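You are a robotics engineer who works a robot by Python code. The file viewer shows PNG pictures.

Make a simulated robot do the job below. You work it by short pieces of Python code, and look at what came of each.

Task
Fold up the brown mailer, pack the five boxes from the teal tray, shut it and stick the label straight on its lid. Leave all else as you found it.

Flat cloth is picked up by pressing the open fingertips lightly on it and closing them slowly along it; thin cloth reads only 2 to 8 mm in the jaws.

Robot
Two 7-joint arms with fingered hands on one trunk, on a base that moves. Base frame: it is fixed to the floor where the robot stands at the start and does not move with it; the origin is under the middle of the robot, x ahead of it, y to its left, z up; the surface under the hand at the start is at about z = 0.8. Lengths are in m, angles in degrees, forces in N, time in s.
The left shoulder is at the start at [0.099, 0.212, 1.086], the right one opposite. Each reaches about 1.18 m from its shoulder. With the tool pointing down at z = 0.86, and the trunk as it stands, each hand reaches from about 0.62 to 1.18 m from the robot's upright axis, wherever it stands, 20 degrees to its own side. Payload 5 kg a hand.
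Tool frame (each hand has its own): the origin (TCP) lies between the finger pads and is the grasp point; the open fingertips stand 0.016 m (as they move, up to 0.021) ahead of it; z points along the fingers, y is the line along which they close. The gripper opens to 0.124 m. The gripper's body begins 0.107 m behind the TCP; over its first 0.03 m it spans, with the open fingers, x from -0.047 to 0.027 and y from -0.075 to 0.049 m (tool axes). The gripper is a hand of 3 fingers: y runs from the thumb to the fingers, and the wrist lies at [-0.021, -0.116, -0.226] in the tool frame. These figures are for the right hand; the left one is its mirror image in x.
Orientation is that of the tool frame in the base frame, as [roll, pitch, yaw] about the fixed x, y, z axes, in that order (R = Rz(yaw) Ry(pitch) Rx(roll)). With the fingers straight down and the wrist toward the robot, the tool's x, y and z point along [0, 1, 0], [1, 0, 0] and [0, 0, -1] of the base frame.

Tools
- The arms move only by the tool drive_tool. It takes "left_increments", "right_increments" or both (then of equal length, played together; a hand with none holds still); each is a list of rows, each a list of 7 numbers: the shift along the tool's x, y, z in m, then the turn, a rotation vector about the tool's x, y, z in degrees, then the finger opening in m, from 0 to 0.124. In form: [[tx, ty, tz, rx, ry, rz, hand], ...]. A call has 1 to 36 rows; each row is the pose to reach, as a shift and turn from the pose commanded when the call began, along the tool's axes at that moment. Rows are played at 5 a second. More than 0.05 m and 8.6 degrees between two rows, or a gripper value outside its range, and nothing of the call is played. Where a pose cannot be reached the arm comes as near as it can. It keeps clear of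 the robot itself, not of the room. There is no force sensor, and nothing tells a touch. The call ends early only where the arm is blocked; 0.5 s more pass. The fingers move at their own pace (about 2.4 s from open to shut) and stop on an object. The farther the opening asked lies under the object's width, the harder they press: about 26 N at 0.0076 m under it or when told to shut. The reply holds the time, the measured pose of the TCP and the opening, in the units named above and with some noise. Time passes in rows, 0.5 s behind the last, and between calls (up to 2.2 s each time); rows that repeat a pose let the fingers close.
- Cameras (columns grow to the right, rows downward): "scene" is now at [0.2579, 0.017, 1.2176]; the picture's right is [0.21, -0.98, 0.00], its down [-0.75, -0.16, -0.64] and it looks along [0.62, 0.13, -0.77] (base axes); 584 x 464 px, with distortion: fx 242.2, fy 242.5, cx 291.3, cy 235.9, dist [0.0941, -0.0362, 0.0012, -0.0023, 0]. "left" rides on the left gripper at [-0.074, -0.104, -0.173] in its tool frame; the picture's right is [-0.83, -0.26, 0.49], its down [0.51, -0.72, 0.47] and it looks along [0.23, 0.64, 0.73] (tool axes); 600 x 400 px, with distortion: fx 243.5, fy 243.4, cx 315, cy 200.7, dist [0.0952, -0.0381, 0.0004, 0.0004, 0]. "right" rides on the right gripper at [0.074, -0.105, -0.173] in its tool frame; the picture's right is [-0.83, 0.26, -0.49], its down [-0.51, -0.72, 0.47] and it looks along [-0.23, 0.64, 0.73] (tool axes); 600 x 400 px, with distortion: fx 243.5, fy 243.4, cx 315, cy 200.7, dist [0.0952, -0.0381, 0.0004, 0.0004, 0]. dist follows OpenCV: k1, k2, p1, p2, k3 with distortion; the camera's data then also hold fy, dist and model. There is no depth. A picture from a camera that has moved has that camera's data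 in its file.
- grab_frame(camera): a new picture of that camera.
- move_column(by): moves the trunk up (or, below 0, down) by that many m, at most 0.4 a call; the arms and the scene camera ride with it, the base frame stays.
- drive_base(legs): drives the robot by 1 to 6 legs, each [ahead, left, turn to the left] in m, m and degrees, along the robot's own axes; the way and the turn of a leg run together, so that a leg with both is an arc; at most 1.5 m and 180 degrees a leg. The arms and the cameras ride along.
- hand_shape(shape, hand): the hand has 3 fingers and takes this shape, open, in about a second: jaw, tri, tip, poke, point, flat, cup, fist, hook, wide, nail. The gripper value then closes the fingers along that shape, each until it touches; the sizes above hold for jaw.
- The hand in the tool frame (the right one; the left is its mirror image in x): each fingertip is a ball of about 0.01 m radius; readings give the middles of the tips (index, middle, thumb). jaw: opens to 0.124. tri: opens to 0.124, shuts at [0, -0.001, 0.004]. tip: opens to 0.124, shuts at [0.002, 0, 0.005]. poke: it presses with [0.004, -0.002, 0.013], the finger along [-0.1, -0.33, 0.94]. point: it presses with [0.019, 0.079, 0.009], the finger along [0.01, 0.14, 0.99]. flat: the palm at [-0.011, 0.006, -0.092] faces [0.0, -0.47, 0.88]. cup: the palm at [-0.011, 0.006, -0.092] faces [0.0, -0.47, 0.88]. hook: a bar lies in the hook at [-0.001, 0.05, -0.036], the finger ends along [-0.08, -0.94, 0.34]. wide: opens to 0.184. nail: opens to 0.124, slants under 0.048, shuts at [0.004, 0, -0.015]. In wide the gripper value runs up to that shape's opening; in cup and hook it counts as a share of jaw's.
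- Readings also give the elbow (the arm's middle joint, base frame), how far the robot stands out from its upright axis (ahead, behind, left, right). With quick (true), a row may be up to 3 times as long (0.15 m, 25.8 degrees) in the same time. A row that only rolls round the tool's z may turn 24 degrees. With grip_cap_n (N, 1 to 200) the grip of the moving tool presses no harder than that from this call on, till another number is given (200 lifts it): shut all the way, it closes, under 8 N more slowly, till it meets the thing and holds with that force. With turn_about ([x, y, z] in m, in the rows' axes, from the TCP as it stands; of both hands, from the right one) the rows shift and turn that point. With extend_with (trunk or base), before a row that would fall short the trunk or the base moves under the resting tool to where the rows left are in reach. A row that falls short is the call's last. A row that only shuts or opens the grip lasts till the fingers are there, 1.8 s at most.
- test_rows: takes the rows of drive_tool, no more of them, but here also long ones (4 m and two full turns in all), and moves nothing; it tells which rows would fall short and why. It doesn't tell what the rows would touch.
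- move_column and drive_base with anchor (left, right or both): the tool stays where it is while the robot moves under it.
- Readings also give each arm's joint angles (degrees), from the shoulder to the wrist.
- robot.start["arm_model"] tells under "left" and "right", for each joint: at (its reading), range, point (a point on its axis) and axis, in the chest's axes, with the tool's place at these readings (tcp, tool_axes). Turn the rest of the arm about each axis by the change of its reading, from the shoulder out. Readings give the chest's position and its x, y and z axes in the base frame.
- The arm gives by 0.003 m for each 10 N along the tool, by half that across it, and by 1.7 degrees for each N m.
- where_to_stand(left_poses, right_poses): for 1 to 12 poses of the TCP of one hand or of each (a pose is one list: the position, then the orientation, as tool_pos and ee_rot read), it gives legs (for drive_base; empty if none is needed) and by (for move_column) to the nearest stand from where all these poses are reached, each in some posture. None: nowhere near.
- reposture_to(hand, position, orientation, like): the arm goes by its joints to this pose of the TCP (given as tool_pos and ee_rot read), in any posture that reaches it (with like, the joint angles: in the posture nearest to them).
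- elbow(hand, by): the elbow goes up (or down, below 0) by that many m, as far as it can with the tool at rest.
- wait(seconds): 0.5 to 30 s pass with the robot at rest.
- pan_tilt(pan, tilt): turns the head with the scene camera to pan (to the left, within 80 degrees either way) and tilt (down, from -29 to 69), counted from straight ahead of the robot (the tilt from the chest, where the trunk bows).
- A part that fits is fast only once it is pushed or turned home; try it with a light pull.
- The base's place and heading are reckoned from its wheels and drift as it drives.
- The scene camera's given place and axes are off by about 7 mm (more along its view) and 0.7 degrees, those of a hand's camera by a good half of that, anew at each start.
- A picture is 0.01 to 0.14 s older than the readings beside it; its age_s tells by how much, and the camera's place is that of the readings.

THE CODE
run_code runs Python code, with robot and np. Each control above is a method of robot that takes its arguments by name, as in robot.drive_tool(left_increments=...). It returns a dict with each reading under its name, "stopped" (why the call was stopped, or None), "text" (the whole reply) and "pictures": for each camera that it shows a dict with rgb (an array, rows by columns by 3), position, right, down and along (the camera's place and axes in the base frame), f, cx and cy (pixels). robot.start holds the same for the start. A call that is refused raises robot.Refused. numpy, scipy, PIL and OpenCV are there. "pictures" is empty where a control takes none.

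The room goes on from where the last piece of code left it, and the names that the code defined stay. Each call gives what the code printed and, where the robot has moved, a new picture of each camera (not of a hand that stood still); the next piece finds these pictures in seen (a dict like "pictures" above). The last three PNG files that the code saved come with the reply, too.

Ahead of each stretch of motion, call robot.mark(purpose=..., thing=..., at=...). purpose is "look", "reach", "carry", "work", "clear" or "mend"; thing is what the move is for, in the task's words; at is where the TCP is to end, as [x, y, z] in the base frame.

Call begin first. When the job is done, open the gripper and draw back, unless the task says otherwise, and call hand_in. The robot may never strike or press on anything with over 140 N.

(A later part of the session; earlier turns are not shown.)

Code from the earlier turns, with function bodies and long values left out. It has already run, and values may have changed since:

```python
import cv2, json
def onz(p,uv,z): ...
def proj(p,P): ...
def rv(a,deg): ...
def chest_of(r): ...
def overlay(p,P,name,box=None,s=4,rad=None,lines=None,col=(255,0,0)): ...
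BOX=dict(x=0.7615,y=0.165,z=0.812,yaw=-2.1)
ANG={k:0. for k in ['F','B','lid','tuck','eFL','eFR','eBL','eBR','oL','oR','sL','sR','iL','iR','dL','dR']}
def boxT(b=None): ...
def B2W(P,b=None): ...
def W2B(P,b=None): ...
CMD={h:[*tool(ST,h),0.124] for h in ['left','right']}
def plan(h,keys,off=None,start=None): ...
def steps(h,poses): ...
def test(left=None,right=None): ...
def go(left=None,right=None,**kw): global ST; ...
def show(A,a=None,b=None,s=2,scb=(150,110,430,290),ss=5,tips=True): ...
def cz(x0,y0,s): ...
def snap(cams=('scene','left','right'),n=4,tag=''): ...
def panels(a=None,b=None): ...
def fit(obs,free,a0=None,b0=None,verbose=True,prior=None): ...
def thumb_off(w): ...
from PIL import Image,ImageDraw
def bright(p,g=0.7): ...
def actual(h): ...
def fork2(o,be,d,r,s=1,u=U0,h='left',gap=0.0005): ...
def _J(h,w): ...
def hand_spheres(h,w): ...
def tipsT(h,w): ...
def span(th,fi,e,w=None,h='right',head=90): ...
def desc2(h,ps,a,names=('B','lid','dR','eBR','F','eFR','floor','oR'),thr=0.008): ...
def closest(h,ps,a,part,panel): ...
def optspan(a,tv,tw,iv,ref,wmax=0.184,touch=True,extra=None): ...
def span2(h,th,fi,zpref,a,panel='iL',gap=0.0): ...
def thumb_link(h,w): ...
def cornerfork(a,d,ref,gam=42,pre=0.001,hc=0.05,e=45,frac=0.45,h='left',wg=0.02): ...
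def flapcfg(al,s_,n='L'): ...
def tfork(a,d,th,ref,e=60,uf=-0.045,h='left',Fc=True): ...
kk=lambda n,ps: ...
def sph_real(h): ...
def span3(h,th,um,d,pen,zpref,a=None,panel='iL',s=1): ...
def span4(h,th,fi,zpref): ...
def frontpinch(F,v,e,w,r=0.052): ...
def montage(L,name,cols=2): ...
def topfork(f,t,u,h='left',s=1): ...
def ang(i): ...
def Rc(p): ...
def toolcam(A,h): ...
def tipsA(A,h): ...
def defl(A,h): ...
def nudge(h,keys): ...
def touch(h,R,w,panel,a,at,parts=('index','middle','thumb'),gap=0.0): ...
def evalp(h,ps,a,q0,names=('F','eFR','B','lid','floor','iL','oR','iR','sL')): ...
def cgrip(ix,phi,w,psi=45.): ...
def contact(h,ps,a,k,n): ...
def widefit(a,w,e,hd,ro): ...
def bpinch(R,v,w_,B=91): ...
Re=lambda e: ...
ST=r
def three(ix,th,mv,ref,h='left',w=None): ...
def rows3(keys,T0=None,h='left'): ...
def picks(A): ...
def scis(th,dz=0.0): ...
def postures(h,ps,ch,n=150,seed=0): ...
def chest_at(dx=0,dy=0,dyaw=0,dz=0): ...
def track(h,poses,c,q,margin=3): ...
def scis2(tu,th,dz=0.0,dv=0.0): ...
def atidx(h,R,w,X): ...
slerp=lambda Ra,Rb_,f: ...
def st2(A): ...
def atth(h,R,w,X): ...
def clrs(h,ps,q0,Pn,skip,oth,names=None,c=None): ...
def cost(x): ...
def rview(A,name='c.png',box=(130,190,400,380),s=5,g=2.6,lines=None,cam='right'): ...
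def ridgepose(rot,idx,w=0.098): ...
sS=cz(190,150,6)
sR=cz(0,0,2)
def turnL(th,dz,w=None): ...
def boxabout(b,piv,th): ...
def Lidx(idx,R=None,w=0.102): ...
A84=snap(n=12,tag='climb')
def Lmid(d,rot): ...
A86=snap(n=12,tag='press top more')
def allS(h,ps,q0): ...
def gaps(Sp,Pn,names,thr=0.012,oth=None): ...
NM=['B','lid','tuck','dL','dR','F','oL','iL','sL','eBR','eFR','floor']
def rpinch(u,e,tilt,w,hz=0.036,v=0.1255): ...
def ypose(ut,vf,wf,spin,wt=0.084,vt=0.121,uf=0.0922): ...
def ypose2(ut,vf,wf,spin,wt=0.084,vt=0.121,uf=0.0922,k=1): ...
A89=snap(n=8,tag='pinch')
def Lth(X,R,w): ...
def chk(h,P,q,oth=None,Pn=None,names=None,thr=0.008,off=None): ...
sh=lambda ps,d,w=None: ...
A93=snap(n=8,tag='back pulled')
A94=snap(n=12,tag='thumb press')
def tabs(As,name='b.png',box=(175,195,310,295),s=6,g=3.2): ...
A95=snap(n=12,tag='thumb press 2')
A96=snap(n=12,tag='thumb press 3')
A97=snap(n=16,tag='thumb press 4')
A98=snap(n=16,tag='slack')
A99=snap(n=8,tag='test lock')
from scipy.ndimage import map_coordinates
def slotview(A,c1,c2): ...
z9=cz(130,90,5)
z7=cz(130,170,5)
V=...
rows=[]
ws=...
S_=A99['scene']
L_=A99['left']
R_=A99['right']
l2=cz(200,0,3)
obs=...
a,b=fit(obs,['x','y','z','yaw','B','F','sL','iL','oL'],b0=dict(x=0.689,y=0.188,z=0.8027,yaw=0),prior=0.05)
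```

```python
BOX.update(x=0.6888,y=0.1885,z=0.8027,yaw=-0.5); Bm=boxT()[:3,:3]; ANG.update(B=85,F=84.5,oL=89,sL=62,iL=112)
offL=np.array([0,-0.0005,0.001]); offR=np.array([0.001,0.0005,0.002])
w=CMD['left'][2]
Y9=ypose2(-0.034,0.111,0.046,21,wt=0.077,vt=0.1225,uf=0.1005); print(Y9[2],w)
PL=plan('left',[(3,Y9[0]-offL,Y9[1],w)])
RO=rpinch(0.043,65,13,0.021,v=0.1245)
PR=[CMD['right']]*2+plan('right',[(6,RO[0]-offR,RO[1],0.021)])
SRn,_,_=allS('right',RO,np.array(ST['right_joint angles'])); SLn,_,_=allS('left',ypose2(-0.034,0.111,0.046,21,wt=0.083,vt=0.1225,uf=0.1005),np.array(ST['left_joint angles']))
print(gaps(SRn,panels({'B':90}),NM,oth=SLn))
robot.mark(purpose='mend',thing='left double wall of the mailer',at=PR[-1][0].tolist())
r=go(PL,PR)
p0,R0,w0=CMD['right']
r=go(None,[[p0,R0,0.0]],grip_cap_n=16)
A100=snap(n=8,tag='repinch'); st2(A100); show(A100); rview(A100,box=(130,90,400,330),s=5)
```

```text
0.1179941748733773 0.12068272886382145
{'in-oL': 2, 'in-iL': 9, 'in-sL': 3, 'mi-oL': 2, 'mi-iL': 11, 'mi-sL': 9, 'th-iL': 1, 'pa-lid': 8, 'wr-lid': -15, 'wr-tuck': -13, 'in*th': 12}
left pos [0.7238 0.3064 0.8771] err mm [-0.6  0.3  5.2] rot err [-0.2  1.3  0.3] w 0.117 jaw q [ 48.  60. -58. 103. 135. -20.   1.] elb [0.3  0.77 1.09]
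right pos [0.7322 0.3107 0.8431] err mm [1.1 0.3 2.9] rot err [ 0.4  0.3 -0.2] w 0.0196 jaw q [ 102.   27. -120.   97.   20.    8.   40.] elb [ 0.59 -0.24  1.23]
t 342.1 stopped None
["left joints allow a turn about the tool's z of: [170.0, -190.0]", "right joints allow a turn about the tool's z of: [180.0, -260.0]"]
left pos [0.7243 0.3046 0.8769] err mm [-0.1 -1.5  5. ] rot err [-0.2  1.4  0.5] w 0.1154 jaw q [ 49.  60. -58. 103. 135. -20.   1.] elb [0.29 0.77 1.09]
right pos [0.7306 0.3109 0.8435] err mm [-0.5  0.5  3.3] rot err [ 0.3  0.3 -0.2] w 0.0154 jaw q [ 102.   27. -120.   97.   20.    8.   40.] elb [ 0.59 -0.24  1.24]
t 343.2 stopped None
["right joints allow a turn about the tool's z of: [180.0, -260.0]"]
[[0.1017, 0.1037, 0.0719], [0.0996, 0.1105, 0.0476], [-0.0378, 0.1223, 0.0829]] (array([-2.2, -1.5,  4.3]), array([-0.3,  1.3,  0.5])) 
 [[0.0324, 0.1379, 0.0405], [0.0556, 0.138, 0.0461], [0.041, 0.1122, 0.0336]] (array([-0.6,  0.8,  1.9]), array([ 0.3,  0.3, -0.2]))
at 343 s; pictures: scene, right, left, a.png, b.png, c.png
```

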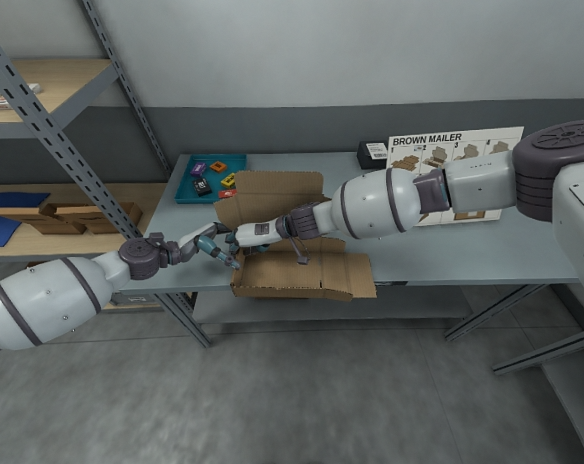

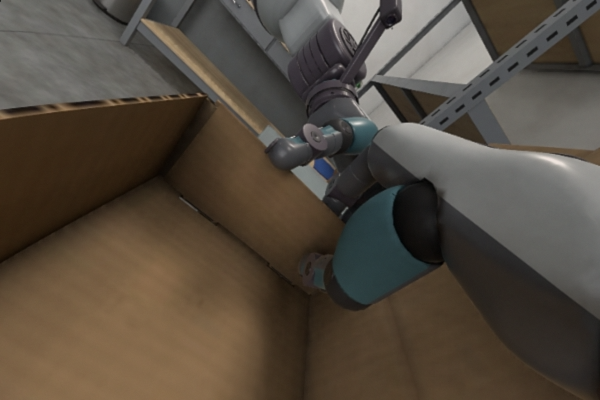

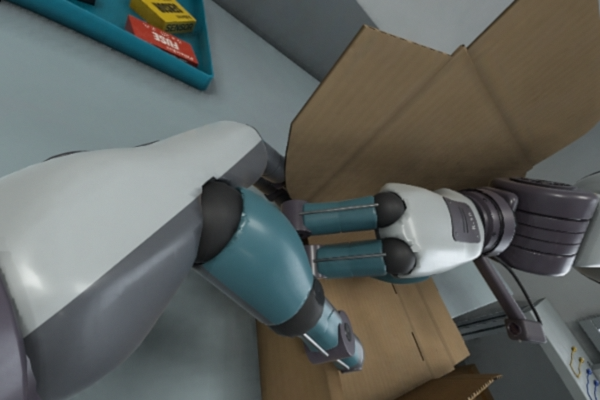

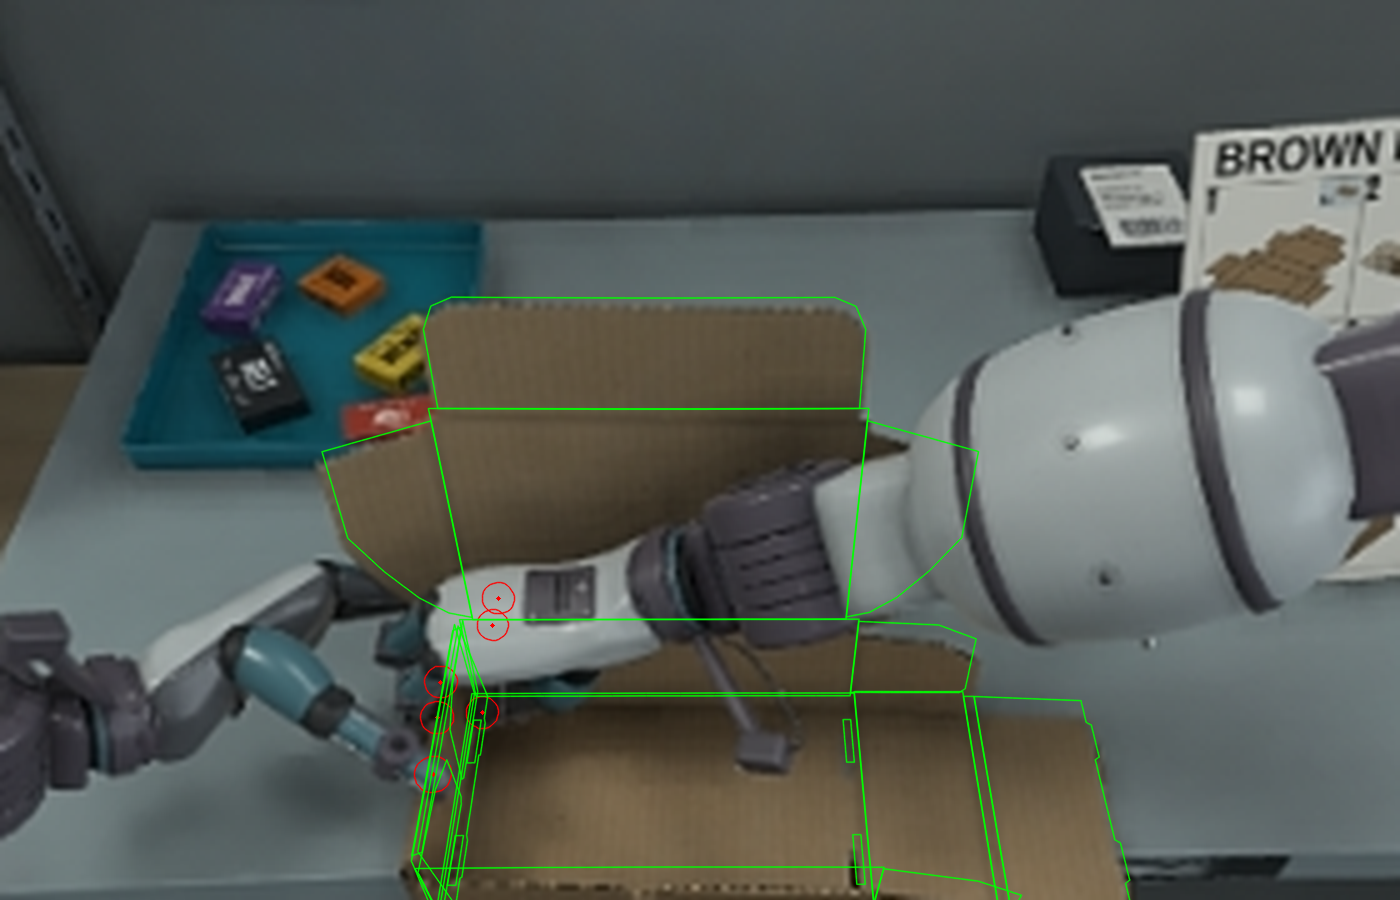

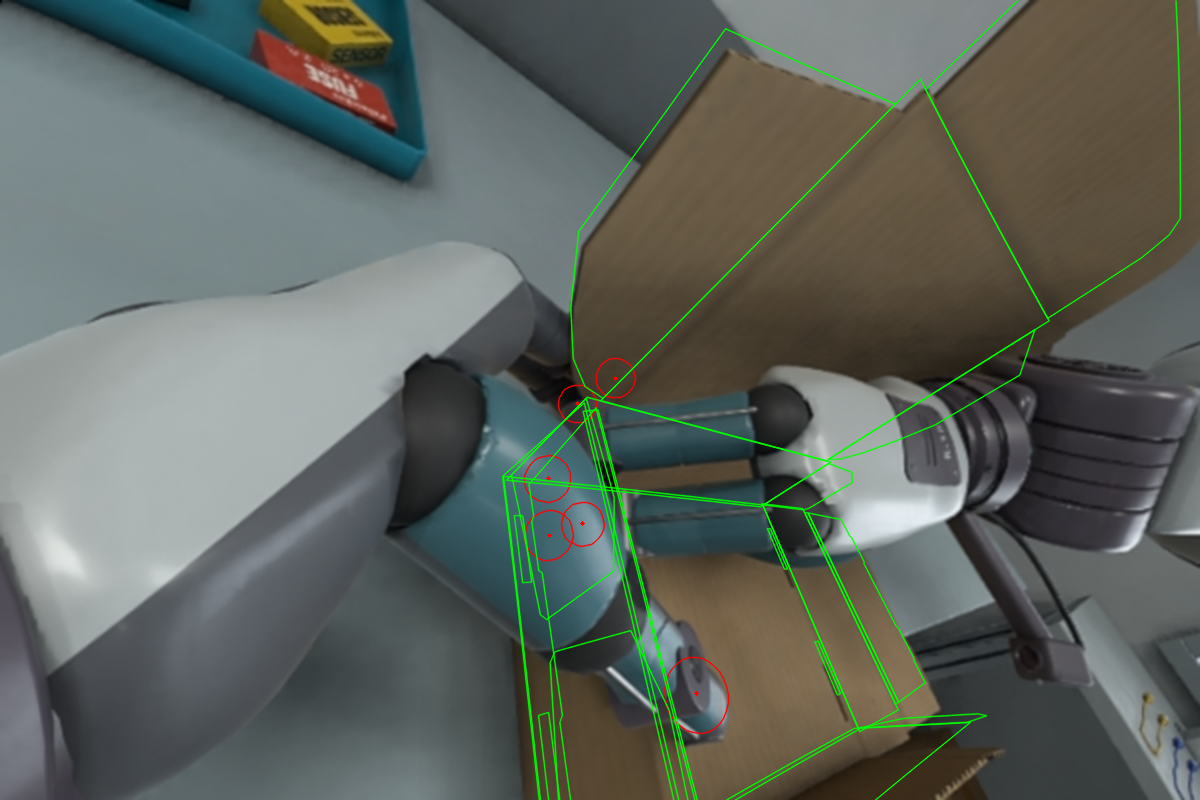

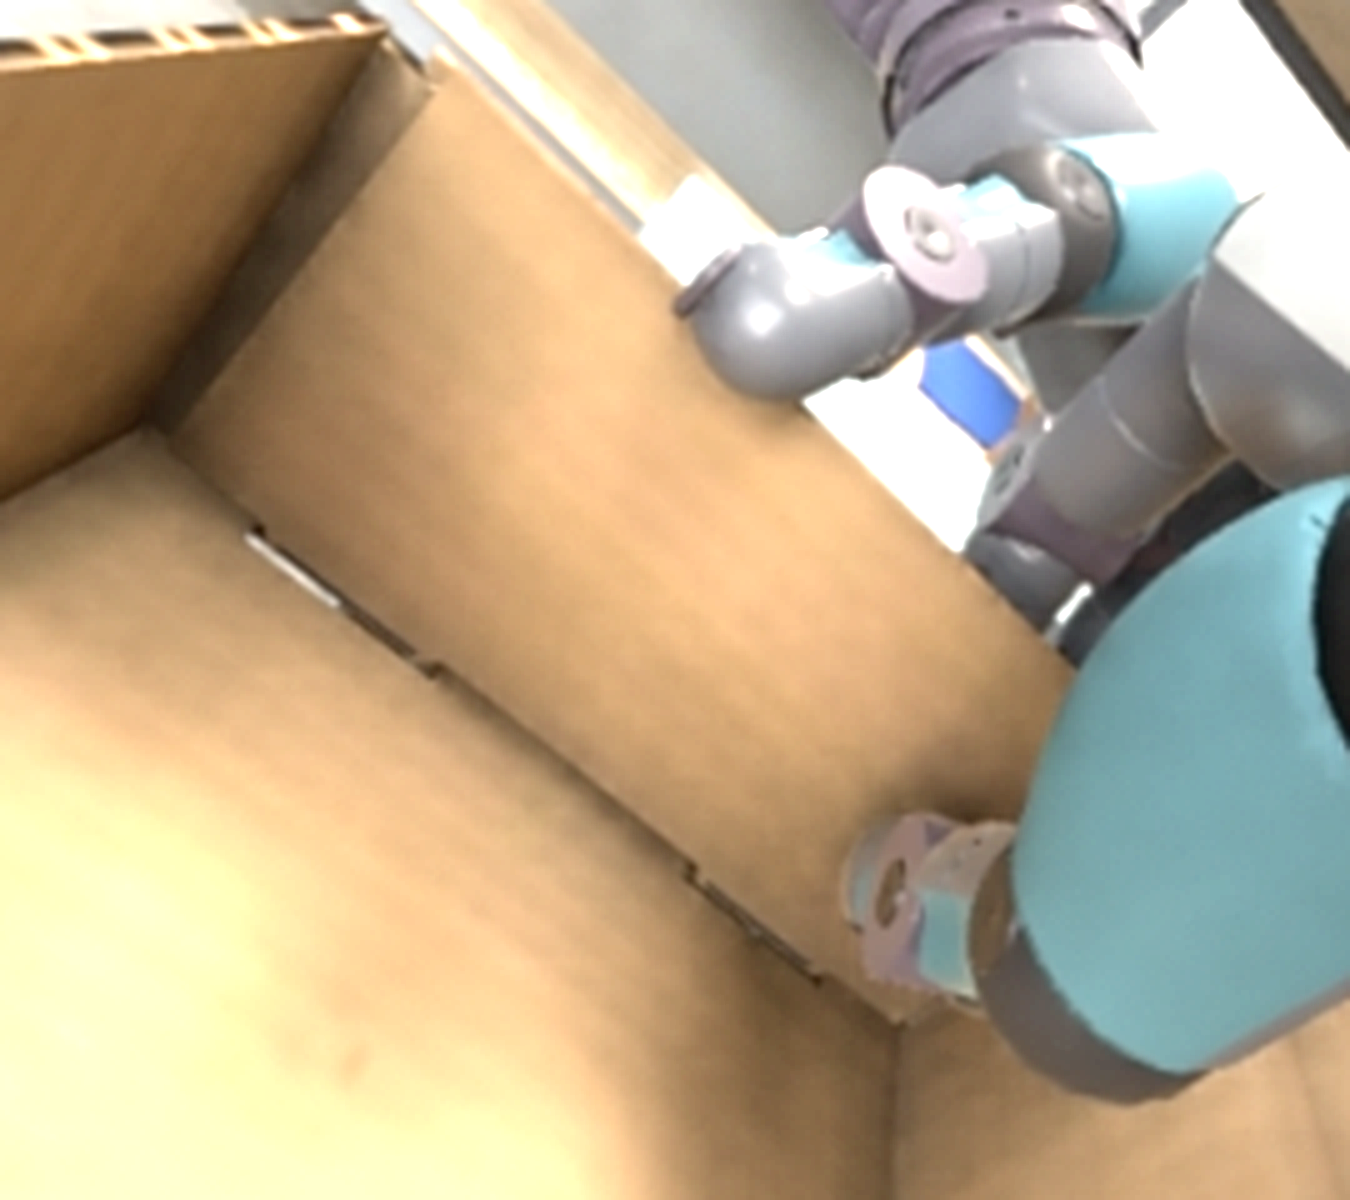

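```python
Ya=ypose2(-0.026,0.111,0.048,16,wt=0.094,vt=0.1225,uf=0.1065); Yb=ypose2(-0.0215,0.111,0.048,16,wt=0.094,vt=0.1225,uf=0.111)
PL=plan('left',[(3,Ya[0]-offL,Ya[1],w),(6,Yb[0]-offL,Yb[1],w)])
PR=nudge('right',[(2,(0.002,0,0.001)),(7,(0.035,0,0.001))])
robot.mark(purpose='work',thing='back wall of the mailer',at=PR[-1][0].tolist())
r=go(PL,PR)
BOX.update(x=0.6888+0.025,yaw=-1); Bm=boxT()[:3,:3]
A101=snap(n=8,tag='back pulled 2'); st2(A101); show(A101,{'B':90}); rview(A101,box=(130,90,400,330),s=5)
```

```text
left pos [0.7407 0.3066 0.8831] err mm [ 3.9 -0.1  2. ] rot err [-0.2 -0.1  0.4] w 0.1182 jaw q [ 48.  59. -56. 100. 139. -23.   4.] elb [0.3  0.77 1.08]
right pos [0.7654 0.3098 0.844 ] err mm [-0.7 -0.3  2.8] rot err [ 0.2  0.2 -0.4] w 0.0133 jaw q [ 104.   25. -121.   92.   21.   12.   41.] elb [ 0.59 -0.22  1.25]
t 345.5 stopped None
["left joints allow a turn about the tool's z of: [170.0, -180.0]", "right joints allow a turn about the tool's z of: [190.0, -260.0]"]
[[0.094, 0.1064, 0.0715], [0.0912, 0.1115, 0.0481], [-0.0468, 0.1207, 0.0948]] (array([ 2.3, -0.2,  1.2]), array([-0.1,  0. ,  0.5])) 
 [[0.0402, 0.1355, 0.0408], [0.0638, 0.1366, 0.0462], [0.0498, 0.1122, 0.0323]] (array([-1.2,  0.2,  1.9]), array([ 0. ,  0.3, -0.3]))
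at 346 s; pictures: scene, right, left, a.png, b.png, c.png
```

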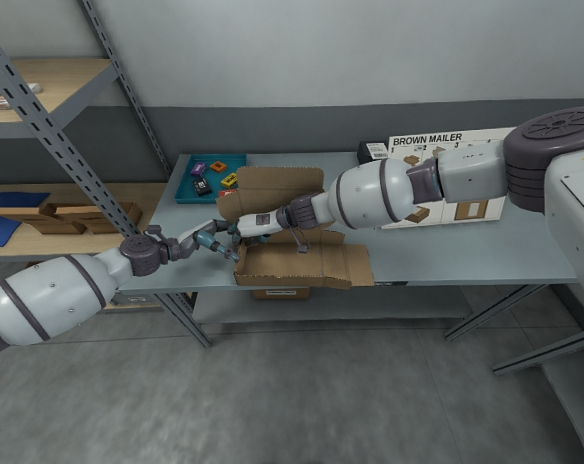

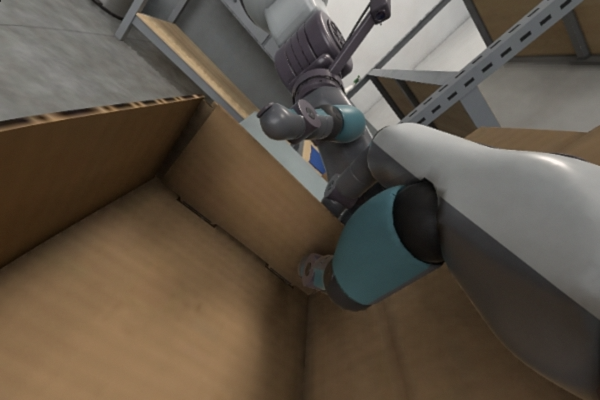

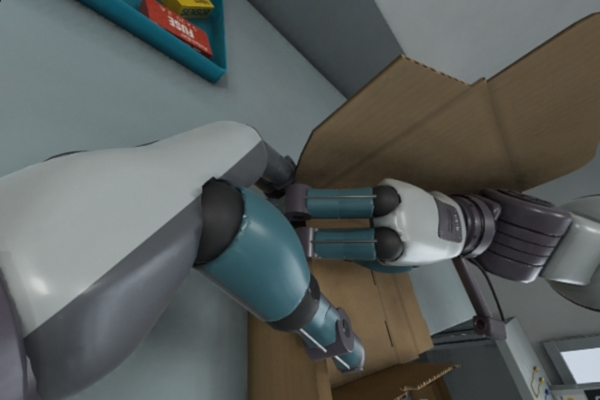

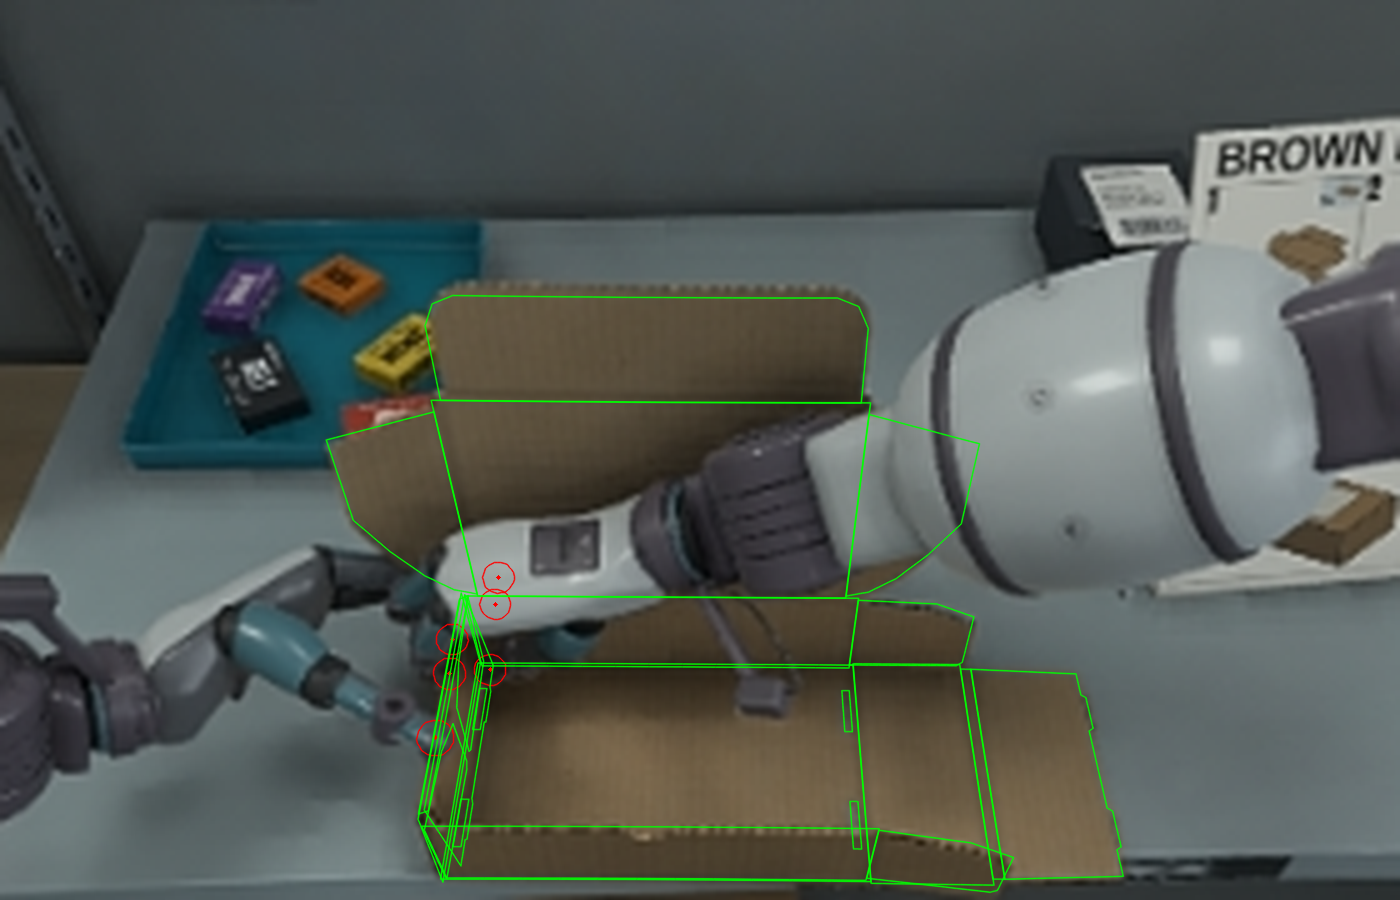

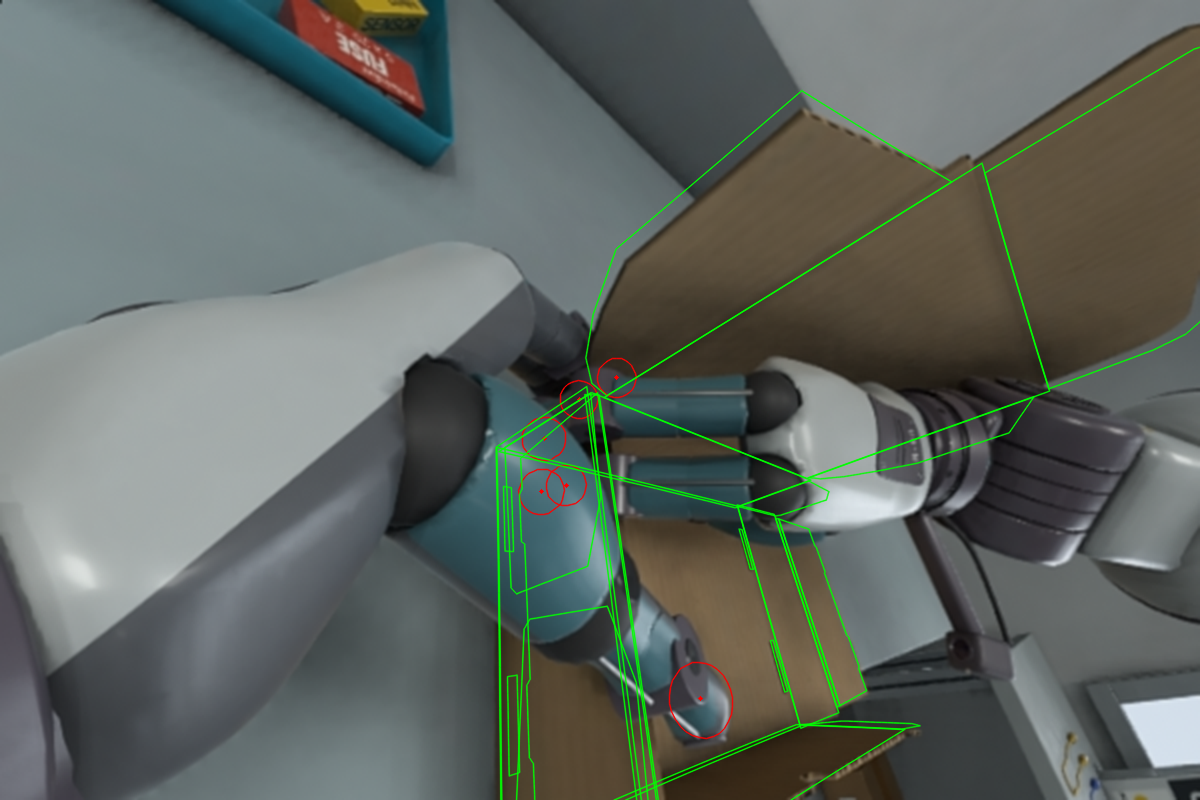

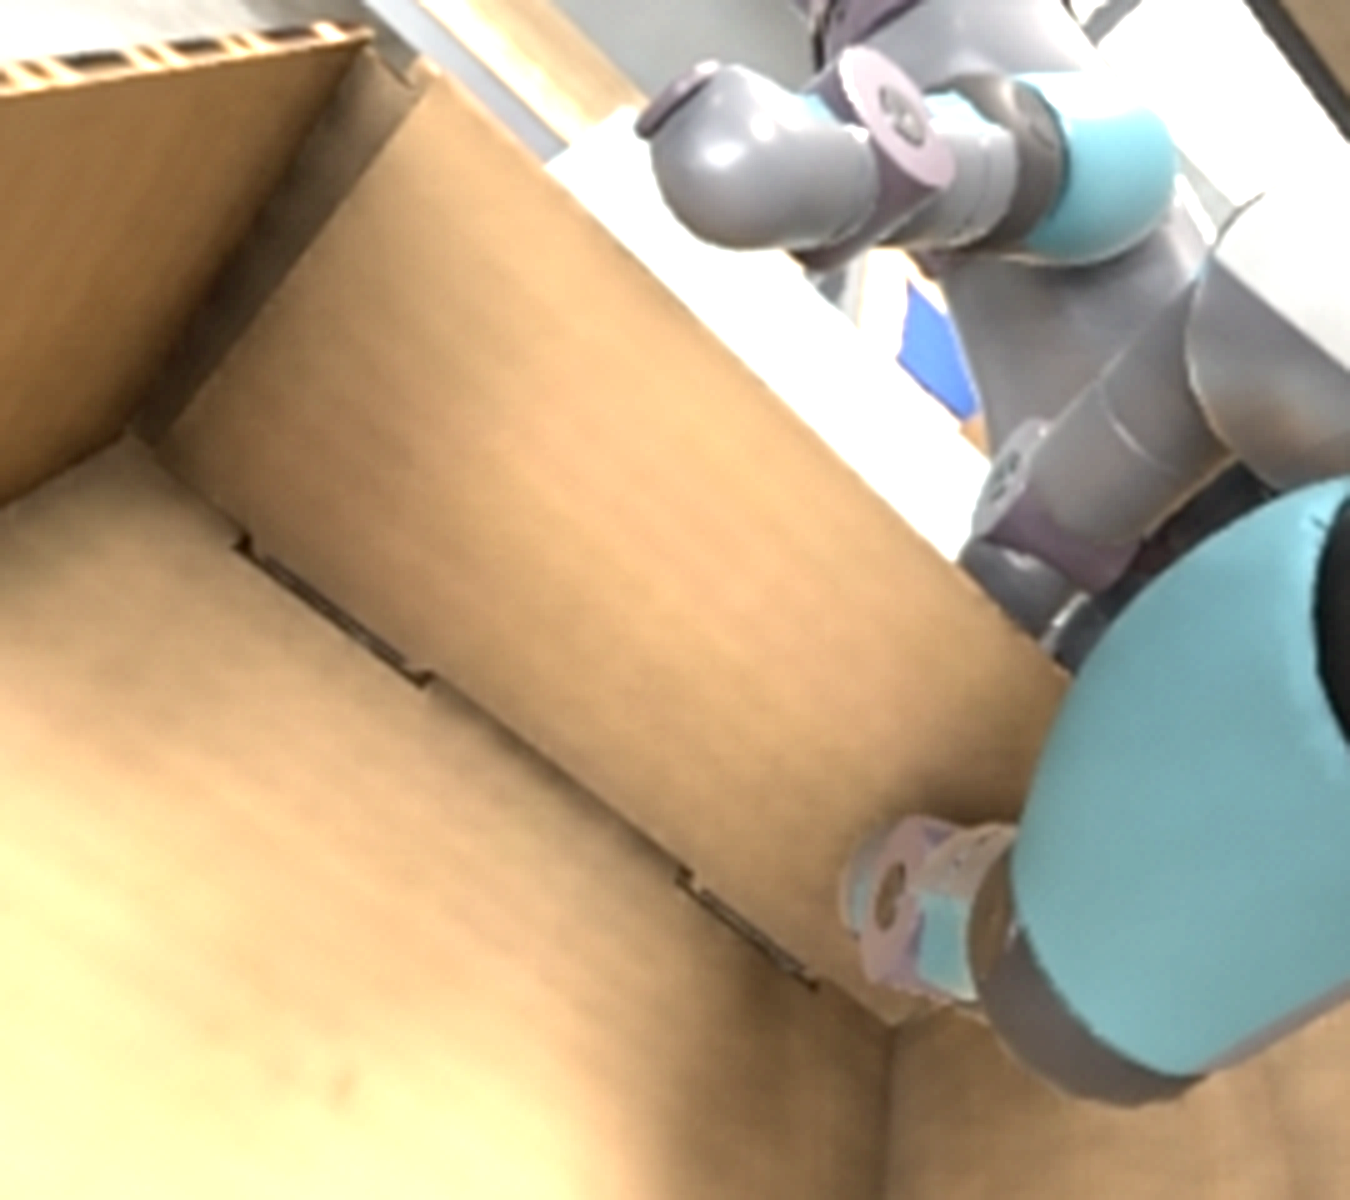

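```python
BOX.update(x=0.7148,y=0.1885,yaw=-0.6); Bm=boxT()[:3,:3]; ANG.update(B=90,F=83.5,oL=90,sL=70,iL=110)
ch=chest_of(ST); qL=np.array(ST['left_joint angles'])
SR,_,_=allS('right',[CMD['right'][0]+offR,CMD['right'][1],0.010],np.array(ST['right_joint angles']))
Rdown=np.array([[0,1,0],[1,0,0],[0,0,-1.]])
def steep(pitch,tilt,yaw): return Bm@rv([0,0,1],yaw+1e-9)@rv([1,0,0],-tilt+1e-9)@rv([0,1,0],-pitch+1e-9)@Rdown
for pitch in (15,22,28):
  for tilt in (8,15):
    for yaw in (8,16):
        R=steep(pitch,tilt,yaw); ps=[B2W((-0.018,0.1215,0.083))-R@tipsT('left',0.07)[0],R,0.07]
        Sp,q,err=allS('left',ps,np.array([33,60,-60,133,150,60,-60.]))
        print(pitch,tilt,yaw,round(err,4),q.round(0),W2B(tipsT('left',0.07)@R.T+ps[0])[1:].round(3).tolist(),{k:v for k,v in gaps(Sp,panels({'F':90}),NM,thr=0.012,oth=SR).items() if not k.startswith('in-')})
```

```text
15 8 8 0.0146 [   8.   -9.   -7.  136.  161.   72. -169.] [[-0.021, 0.146, 0.079], [-0.105, 0.115, 0.06]] {'mi-oL': 7, 'mi-sL': 7, 'th-F': 11}
15 8 16 0.0016 [   8.  -10.   -6.  136.  161.   72. -165.] [[-0.025, 0.145, 0.079], [-0.103, 0.103, 0.06]] {'mi-oL': 6, 'mi-iL': 12, 'mi-sL': 6, 'th-F': 9}
15 15 8 0.0194 [  91.   60. -118.  135.  161.   71.  -53.] [[-0.021, 0.145, 0.076], [-0.105, 0.112, 0.059]] {'mi-oL': 5, 'mi-iL': 11, 'mi-sL': 5, 'th-F': 11}
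15 15 16 0.0096 [   8.    3.  -12.  136.  161.   72. -145.] [[-0.024, 0.144, 0.076], [-0.102, 0.1, 0.059]] {'mi-oL': 5, 'mi-iL': 11, 'mi-sL': 5, 'th-F': 9}
22 8 8 0.0048 [  18.   38.  -34.  136.  161.   72. -115.] [[-0.021, 0.146, 0.079], [-0.101, 0.114, 0.049]] {'mi-oL': 7, 'mi-sL': 7, 'th-F': 8}
22 8 16 0.0 [ 33.  44. -51. 135. 161.  85. -99.] [[-0.025, 0.145, 0.079], [-0.1, 0.102, 0.049]] {'mi-oL': 6, 'mi-iL': 12, 'mi-sL': 6, 'th-F': 6}
22 15 8 0.0056 [ 40.  56. -61. 135. 161.  71. -84.] [[-0.021, 0.145, 0.076], [-0.101, 0.11, 0.049]] {'mi-oL': 5, 'mi-iL': 11, 'mi-sL': 5, 'th-F': 7}
22 15 16 0.0 [ 28.  44. -46. 135. 161.  78. -95.] [[-0.024, 0.144, 0.076], [-0.098, 0.098, 0.049]] {'mi-oL': 5, 'mi-iL': 11, 'mi-sL': 5, 'th-F': 5}
28 8 8 0.0 [ 42.  53. -65. 135. 156.  77. -88.] [[-0.021, 0.146, 0.079], [-0.097, 0.113, 0.041]] {'mi-oL': 7, 'mi-sL': 7, 'th-F': 4, 'th-oL': 10, 'th-iL': 10}
28 8 16 0.0 [ 41.  48. -65. 134. 154.  88. -89.] [[-0.025, 0.145, 0.079], [-0.095, 0.102, 0.041]] {'mi-oL': 6, 'mi-iL': 12, 'mi-sL': 6, 'th-F': 2}
28 15 8 0.0 [ 40.  55. -64. 134. 155.  72. -81.] [[-0.021, 0.145, 0.076], [-0.097, 0.108, 0.041]] {'mi-oL': 5, 'mi-iL': 11, 'mi-sL': 5, 'th-F': 3}
28 15 16 0.0 [ 39.  49. -63. 134. 153.  83. -81.] [[-0.024, 0.144, 0.076], [-0.094, 0.097, 0.041]] {'mi-oL': 5, 'mi-iL': 11, 'mi-sL': 5, 'th-F': 0}
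at 346 s; pictures: none, as the robot has not moved
```

```python
Rs=steep(27,10,8); ws=0.07
def Lthp(X,R=Rs,w=ws): return [B2W(X)-offL-R@thumb_off(w),R,w]
p0,R0,w0=CMD['left']
F0=Lthp((-0.110,0.113,0.056)); F1=Lthp((-0.0825,0.112,0.054))
K=[(2,p0+Bm@[-0.003,0,0],R0,w0),(2,p0+Bm@[0.010,0.004,0],R0,w0),(4,p0+Bm@[0.010,0.075,0.003],R0,w0),(6,B2W((-0.035,0.205,0.09)),slerp(R0,Rs,0.5),0.09),(7,F0[0]+Bm@[-0.003,0.012,0.004],Rs,ws),(2,*F0),(5,*F1)]
PL=plan('left',K); print(steps('left',PL))
q=chk('left',PL,qL,SR,thr=0.008); test(PL)
```

```text
(np.float64(0.023184590995683197), np.float64(8.67277205680599))
[ 48.  59. -56. 101. 139. -23.   4.] 0.0 [[0.087, 0.105, 0.071], [0.082, 0.111, 0.048], [-0.051, 0.122, 0.094]] {'in-B': -7, 'in-lid': -7, 'in-dL': -9, 'in-oL': -6, 'in-iL': -3, 'in-sL': -3, 'mi-B': -10, 'mi-oL': -2, 'mi-iL': -1, 'in*mi': 1, 'mi*mi': 7}
[ 48.  59. -56. 101. 139. -23.   4.] 0.0 [[0.087, 0.105, 0.071], [0.082, 0.111, 0.048], [-0.051, 0.122, 0.094]] {'in-B': -7, 'in-lid': -7, 'in-dL': -10, 'in-oL': -6, 'in-iL': -4, 'in-sL': -4, 'mi-B': -11, 'mi-oL': -2, 'mi-iL': -2, 'in*mi': 1, 'mi*mi': 7}
[ 49.  59. -56. 100. 138. -23.   4.] 0.0 [[0.093, 0.106, 0.071], [0.088, 0.112, 0.048], [-0.045, 0.123, 0.094]] {'in-B': -1, 'in-lid': -1, 'in-dL': -4, 'in-oL': -1, 'in-iL': 3, 'in-sL': 2, 'mi-B': -4, 'mi-oL': 2, 'mi-iL': 4, 'in*mi': 7}
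[ 49.  58. -56.  99. 139. -24.   4.] 0.0 [[0.1, 0.109, 0.071], [0.095, 0.115, 0.048], [-0.038, 0.126, 0.094]] {'in-B': 6, 'in-lid': 6, 'in-dL': 3, 'in-oL': 5, 'mi-B': 2, 'mi-oL': 6, 'mi-iL': 8}
[ 48.  59. -55.  98. 140. -25.   3.] 0.0 [[0.1, 0.121, 0.072], [0.095, 0.127, 0.048], [-0.038, 0.138, 0.094]] {'in-B': 6, 'in-lid': 7, 'in-dL': 7, 'in-oL': 5, 'mi-B': 3, 'mi-oL': 1, 'mi-iL': 7}
[ 47.  60. -53.  97. 141. -28.   1.] 0.0 [[0.1, 0.144, 0.072], [0.095, 0.15, 0.049], [-0.038, 0.161, 0.095]] {}
[ 46.  61. -51.  96. 143. -30.  -1.] 0.0 [[0.1, 0.167, 0.073], [0.095, 0.173, 0.05], [-0.038, 0.185, 0.096]] {}
[ 45.  61. -50.  95. 144. -31.  -1.] 0.0 [[0.1, 0.18, 0.074], [0.095, 0.186, 0.051], [-0.038, 0.197, 0.097]] {}
[ 45.  63. -51.  97. 143. -29.  -1.] 0.0 [[0.095, 0.184, 0.076], [0.091, 0.191, 0.053], [-0.041, 0.199, 0.097]] {}
[ 46.  66. -53. 101. 139. -23.   1.] 0.0 [[0.084, 0.19, 0.08], [0.08, 0.199, 0.057], [-0.049, 0.199, 0.096]] {}
[ 50.  70. -59. 107. 127. -15.   9.] 0.0 [[0.068, 0.195, 0.085], [0.065, 0.206, 0.063], [-0.06, 0.198, 0.094]] {}
[ 44.  72. -54. 114.  82. -12.  48.] 0.0 [[0.05, 0.2, 0.09], [0.048, 0.213, 0.07], [-0.071, 0.196, 0.091]] {}
[ 33.  72. -42. 120.  47. -18.  76.] 0.0 [[0.033, 0.203, 0.094], [0.031, 0.219, 0.076], [-0.081, 0.194, 0.087]] {}
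[ 26.  71. -34. 124.  31. -25.  85.] 0.0 [[0.02, 0.204, 0.097], [0.018, 0.222, 0.081], [-0.089, 0.193, 0.084]] {}
[ 21.  68. -30. 128.  20. -32.  89.] 0.0 [[0.01, 0.202, 0.099], [0.008, 0.221, 0.084], [-0.094, 0.189, 0.081]] {}
[ 19.  65. -29. 132.  11. -41.  89.] 0.0 [[-0.0, 0.195, 0.101], [-0.002, 0.215, 0.088], [-0.099, 0.181, 0.076]] {}
[ 19.  61. -30. 135.   2. -50.  87.] 0.0 [[-0.01, 0.183, 0.102], [-0.012, 0.205, 0.092], [-0.103, 0.17, 0.072]] {}
[ 19.  56. -33. 137.  -6. -58.  84.] 0.0 [[-0.019, 0.17, 0.103], [-0.022, 0.193, 0.095], [-0.107, 0.157, 0.068]] {}
[ 20.  52. -36. 138. -14. -65.  81.] 0.0 [[-0.027, 0.156, 0.103], [-0.029, 0.18, 0.097], [-0.11, 0.145, 0.065]] {}
[ 20.  49. -39. 138. -19. -69.  78.] 0.0 [[-0.031, 0.144, 0.102], [-0.035, 0.168, 0.097], [-0.112, 0.134, 0.062]] {}
[ 21.  47. -40. 138. -22. -70.  77.] 0.0 [[-0.033, 0.135, 0.101], [-0.036, 0.159, 0.097], [-0.113, 0.125, 0.06]] {}
[ 21.  46. -41. 138. -22. -71.  76.] 0.0 [[-0.032, 0.127, 0.099], [-0.035, 0.151, 0.094], [-0.112, 0.117, 0.058]] {}
[ 22.  45. -41. 137. -22. -71.  76.] 0.0 [[-0.03, 0.123, 0.097], [-0.033, 0.147, 0.093], [-0.11, 0.113, 0.056]] {}
[ 22.  45. -41. 137. -22. -71.  76.] 0.0 [[-0.027, 0.122, 0.096], [-0.03, 0.146, 0.092], [-0.107, 0.113, 0.055]] {'th-F': 7}
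[ 22.  45. -41. 137. -22. -71.  76.] 0.0 [[-0.023, 0.122, 0.096], [-0.026, 0.146, 0.091], [-0.103, 0.112, 0.055]] {'th-F': 3}
[ 23.  44. -41. 136. -21. -71.  76.] 0.0 [[-0.017, 0.122, 0.095], [-0.021, 0.146, 0.091], [-0.097, 0.112, 0.054]] {'th-F': -3}
[ 24.  44. -41. 135. -21. -70.  75.] 0.0 [[-0.01, 0.122, 0.095], [-0.014, 0.146, 0.091], [-0.09, 0.112, 0.054]] {'th-F': -10, 'th-oL': 7, 'th-iL': 4}
[ 25.  44. -41. 134. -20. -70.  75.] 0.0 [[-0.003, 0.122, 0.095], [-0.006, 0.146, 0.091], [-0.083, 0.112, 0.054]] {'th-F': -13, 'th-oL': 5, 'th-iL': -1, 'th-sL': 7}
left 28 rows, max step [0.023 8.673]
every row is in reach
left fingertips at the last pose, as now bent (base frame): [[0.738, 0.316, 0.911], [0.736, 0.34, 0.906], [0.611, 0.297, 0.847]]
at 346 s; pictures: scene
```

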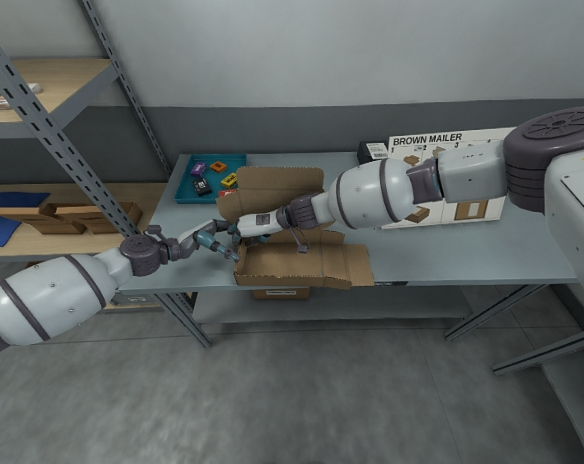

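```python
K=[(2,p0+Bm@[-0.0035,0,0],R0,w0),(2,p0+Bm@[0.012,0.003,0],R0,w0),(4,p0+Bm@[0.012,0.075,0.003],R0,w0),(7,B2W((-0.035,0.205,0.09)),slerp(R0,Rs,0.5),0.09),(7,F0[0]+Bm@[-0.003,0.012,0.004],Rs,ws),(2,*F0)]
PL=plan('left',K); print(steps('left',PL))
robot.mark(purpose='reach',thing='front wall of the mailer',at=PL[-1][0].tolist())
r=go(PL)
A102=snap(n=6,tag='at front'); st2(A102); show(A102)
```

```text
(np.float64(0.023802653162334705), np.float64(7.501545171933045))
left pos [0.6437 0.3127 0.883 ] err mm [0.1 0.4 1.6] rot err [-0.2  0.2 -0. ] w 0.0691 jaw q [ 23.  46. -42. 138. -22. -72.  77.] elb [0.2  0.7  0.96]
right pos [0.7672 0.3118 0.8446] err mm [1.1 1.7 3.4] rot err [ 0.2  0.4 -0.4] w 0.0122 jaw q [ 104.   25. -121.   92.   21.   12.   42.] elb [ 0.6  -0.22  1.25]
t 351.6 stopped None
["left joints allow a turn about the tool's z of: [320.0, -110.0]"]
[[-0.0323, 0.123, 0.097], [-0.0352, 0.1471, 0.0927], [-0.1116, 0.113, 0.0567]] (array([-1.3, -0.3,  1.6]), array([-0.2,  0.2,  0.1])) 
 [[0.0421, 0.1355, 0.041], [0.0644, 0.1374, 0.0469], [0.053, 0.1123, 0.0339]] (array([0.4, 0.3, 2.6]), array([ 0.1,  0.4, -0.4]))
at 352 s; pictures: scene, left, a.png, b.png, c.png
```

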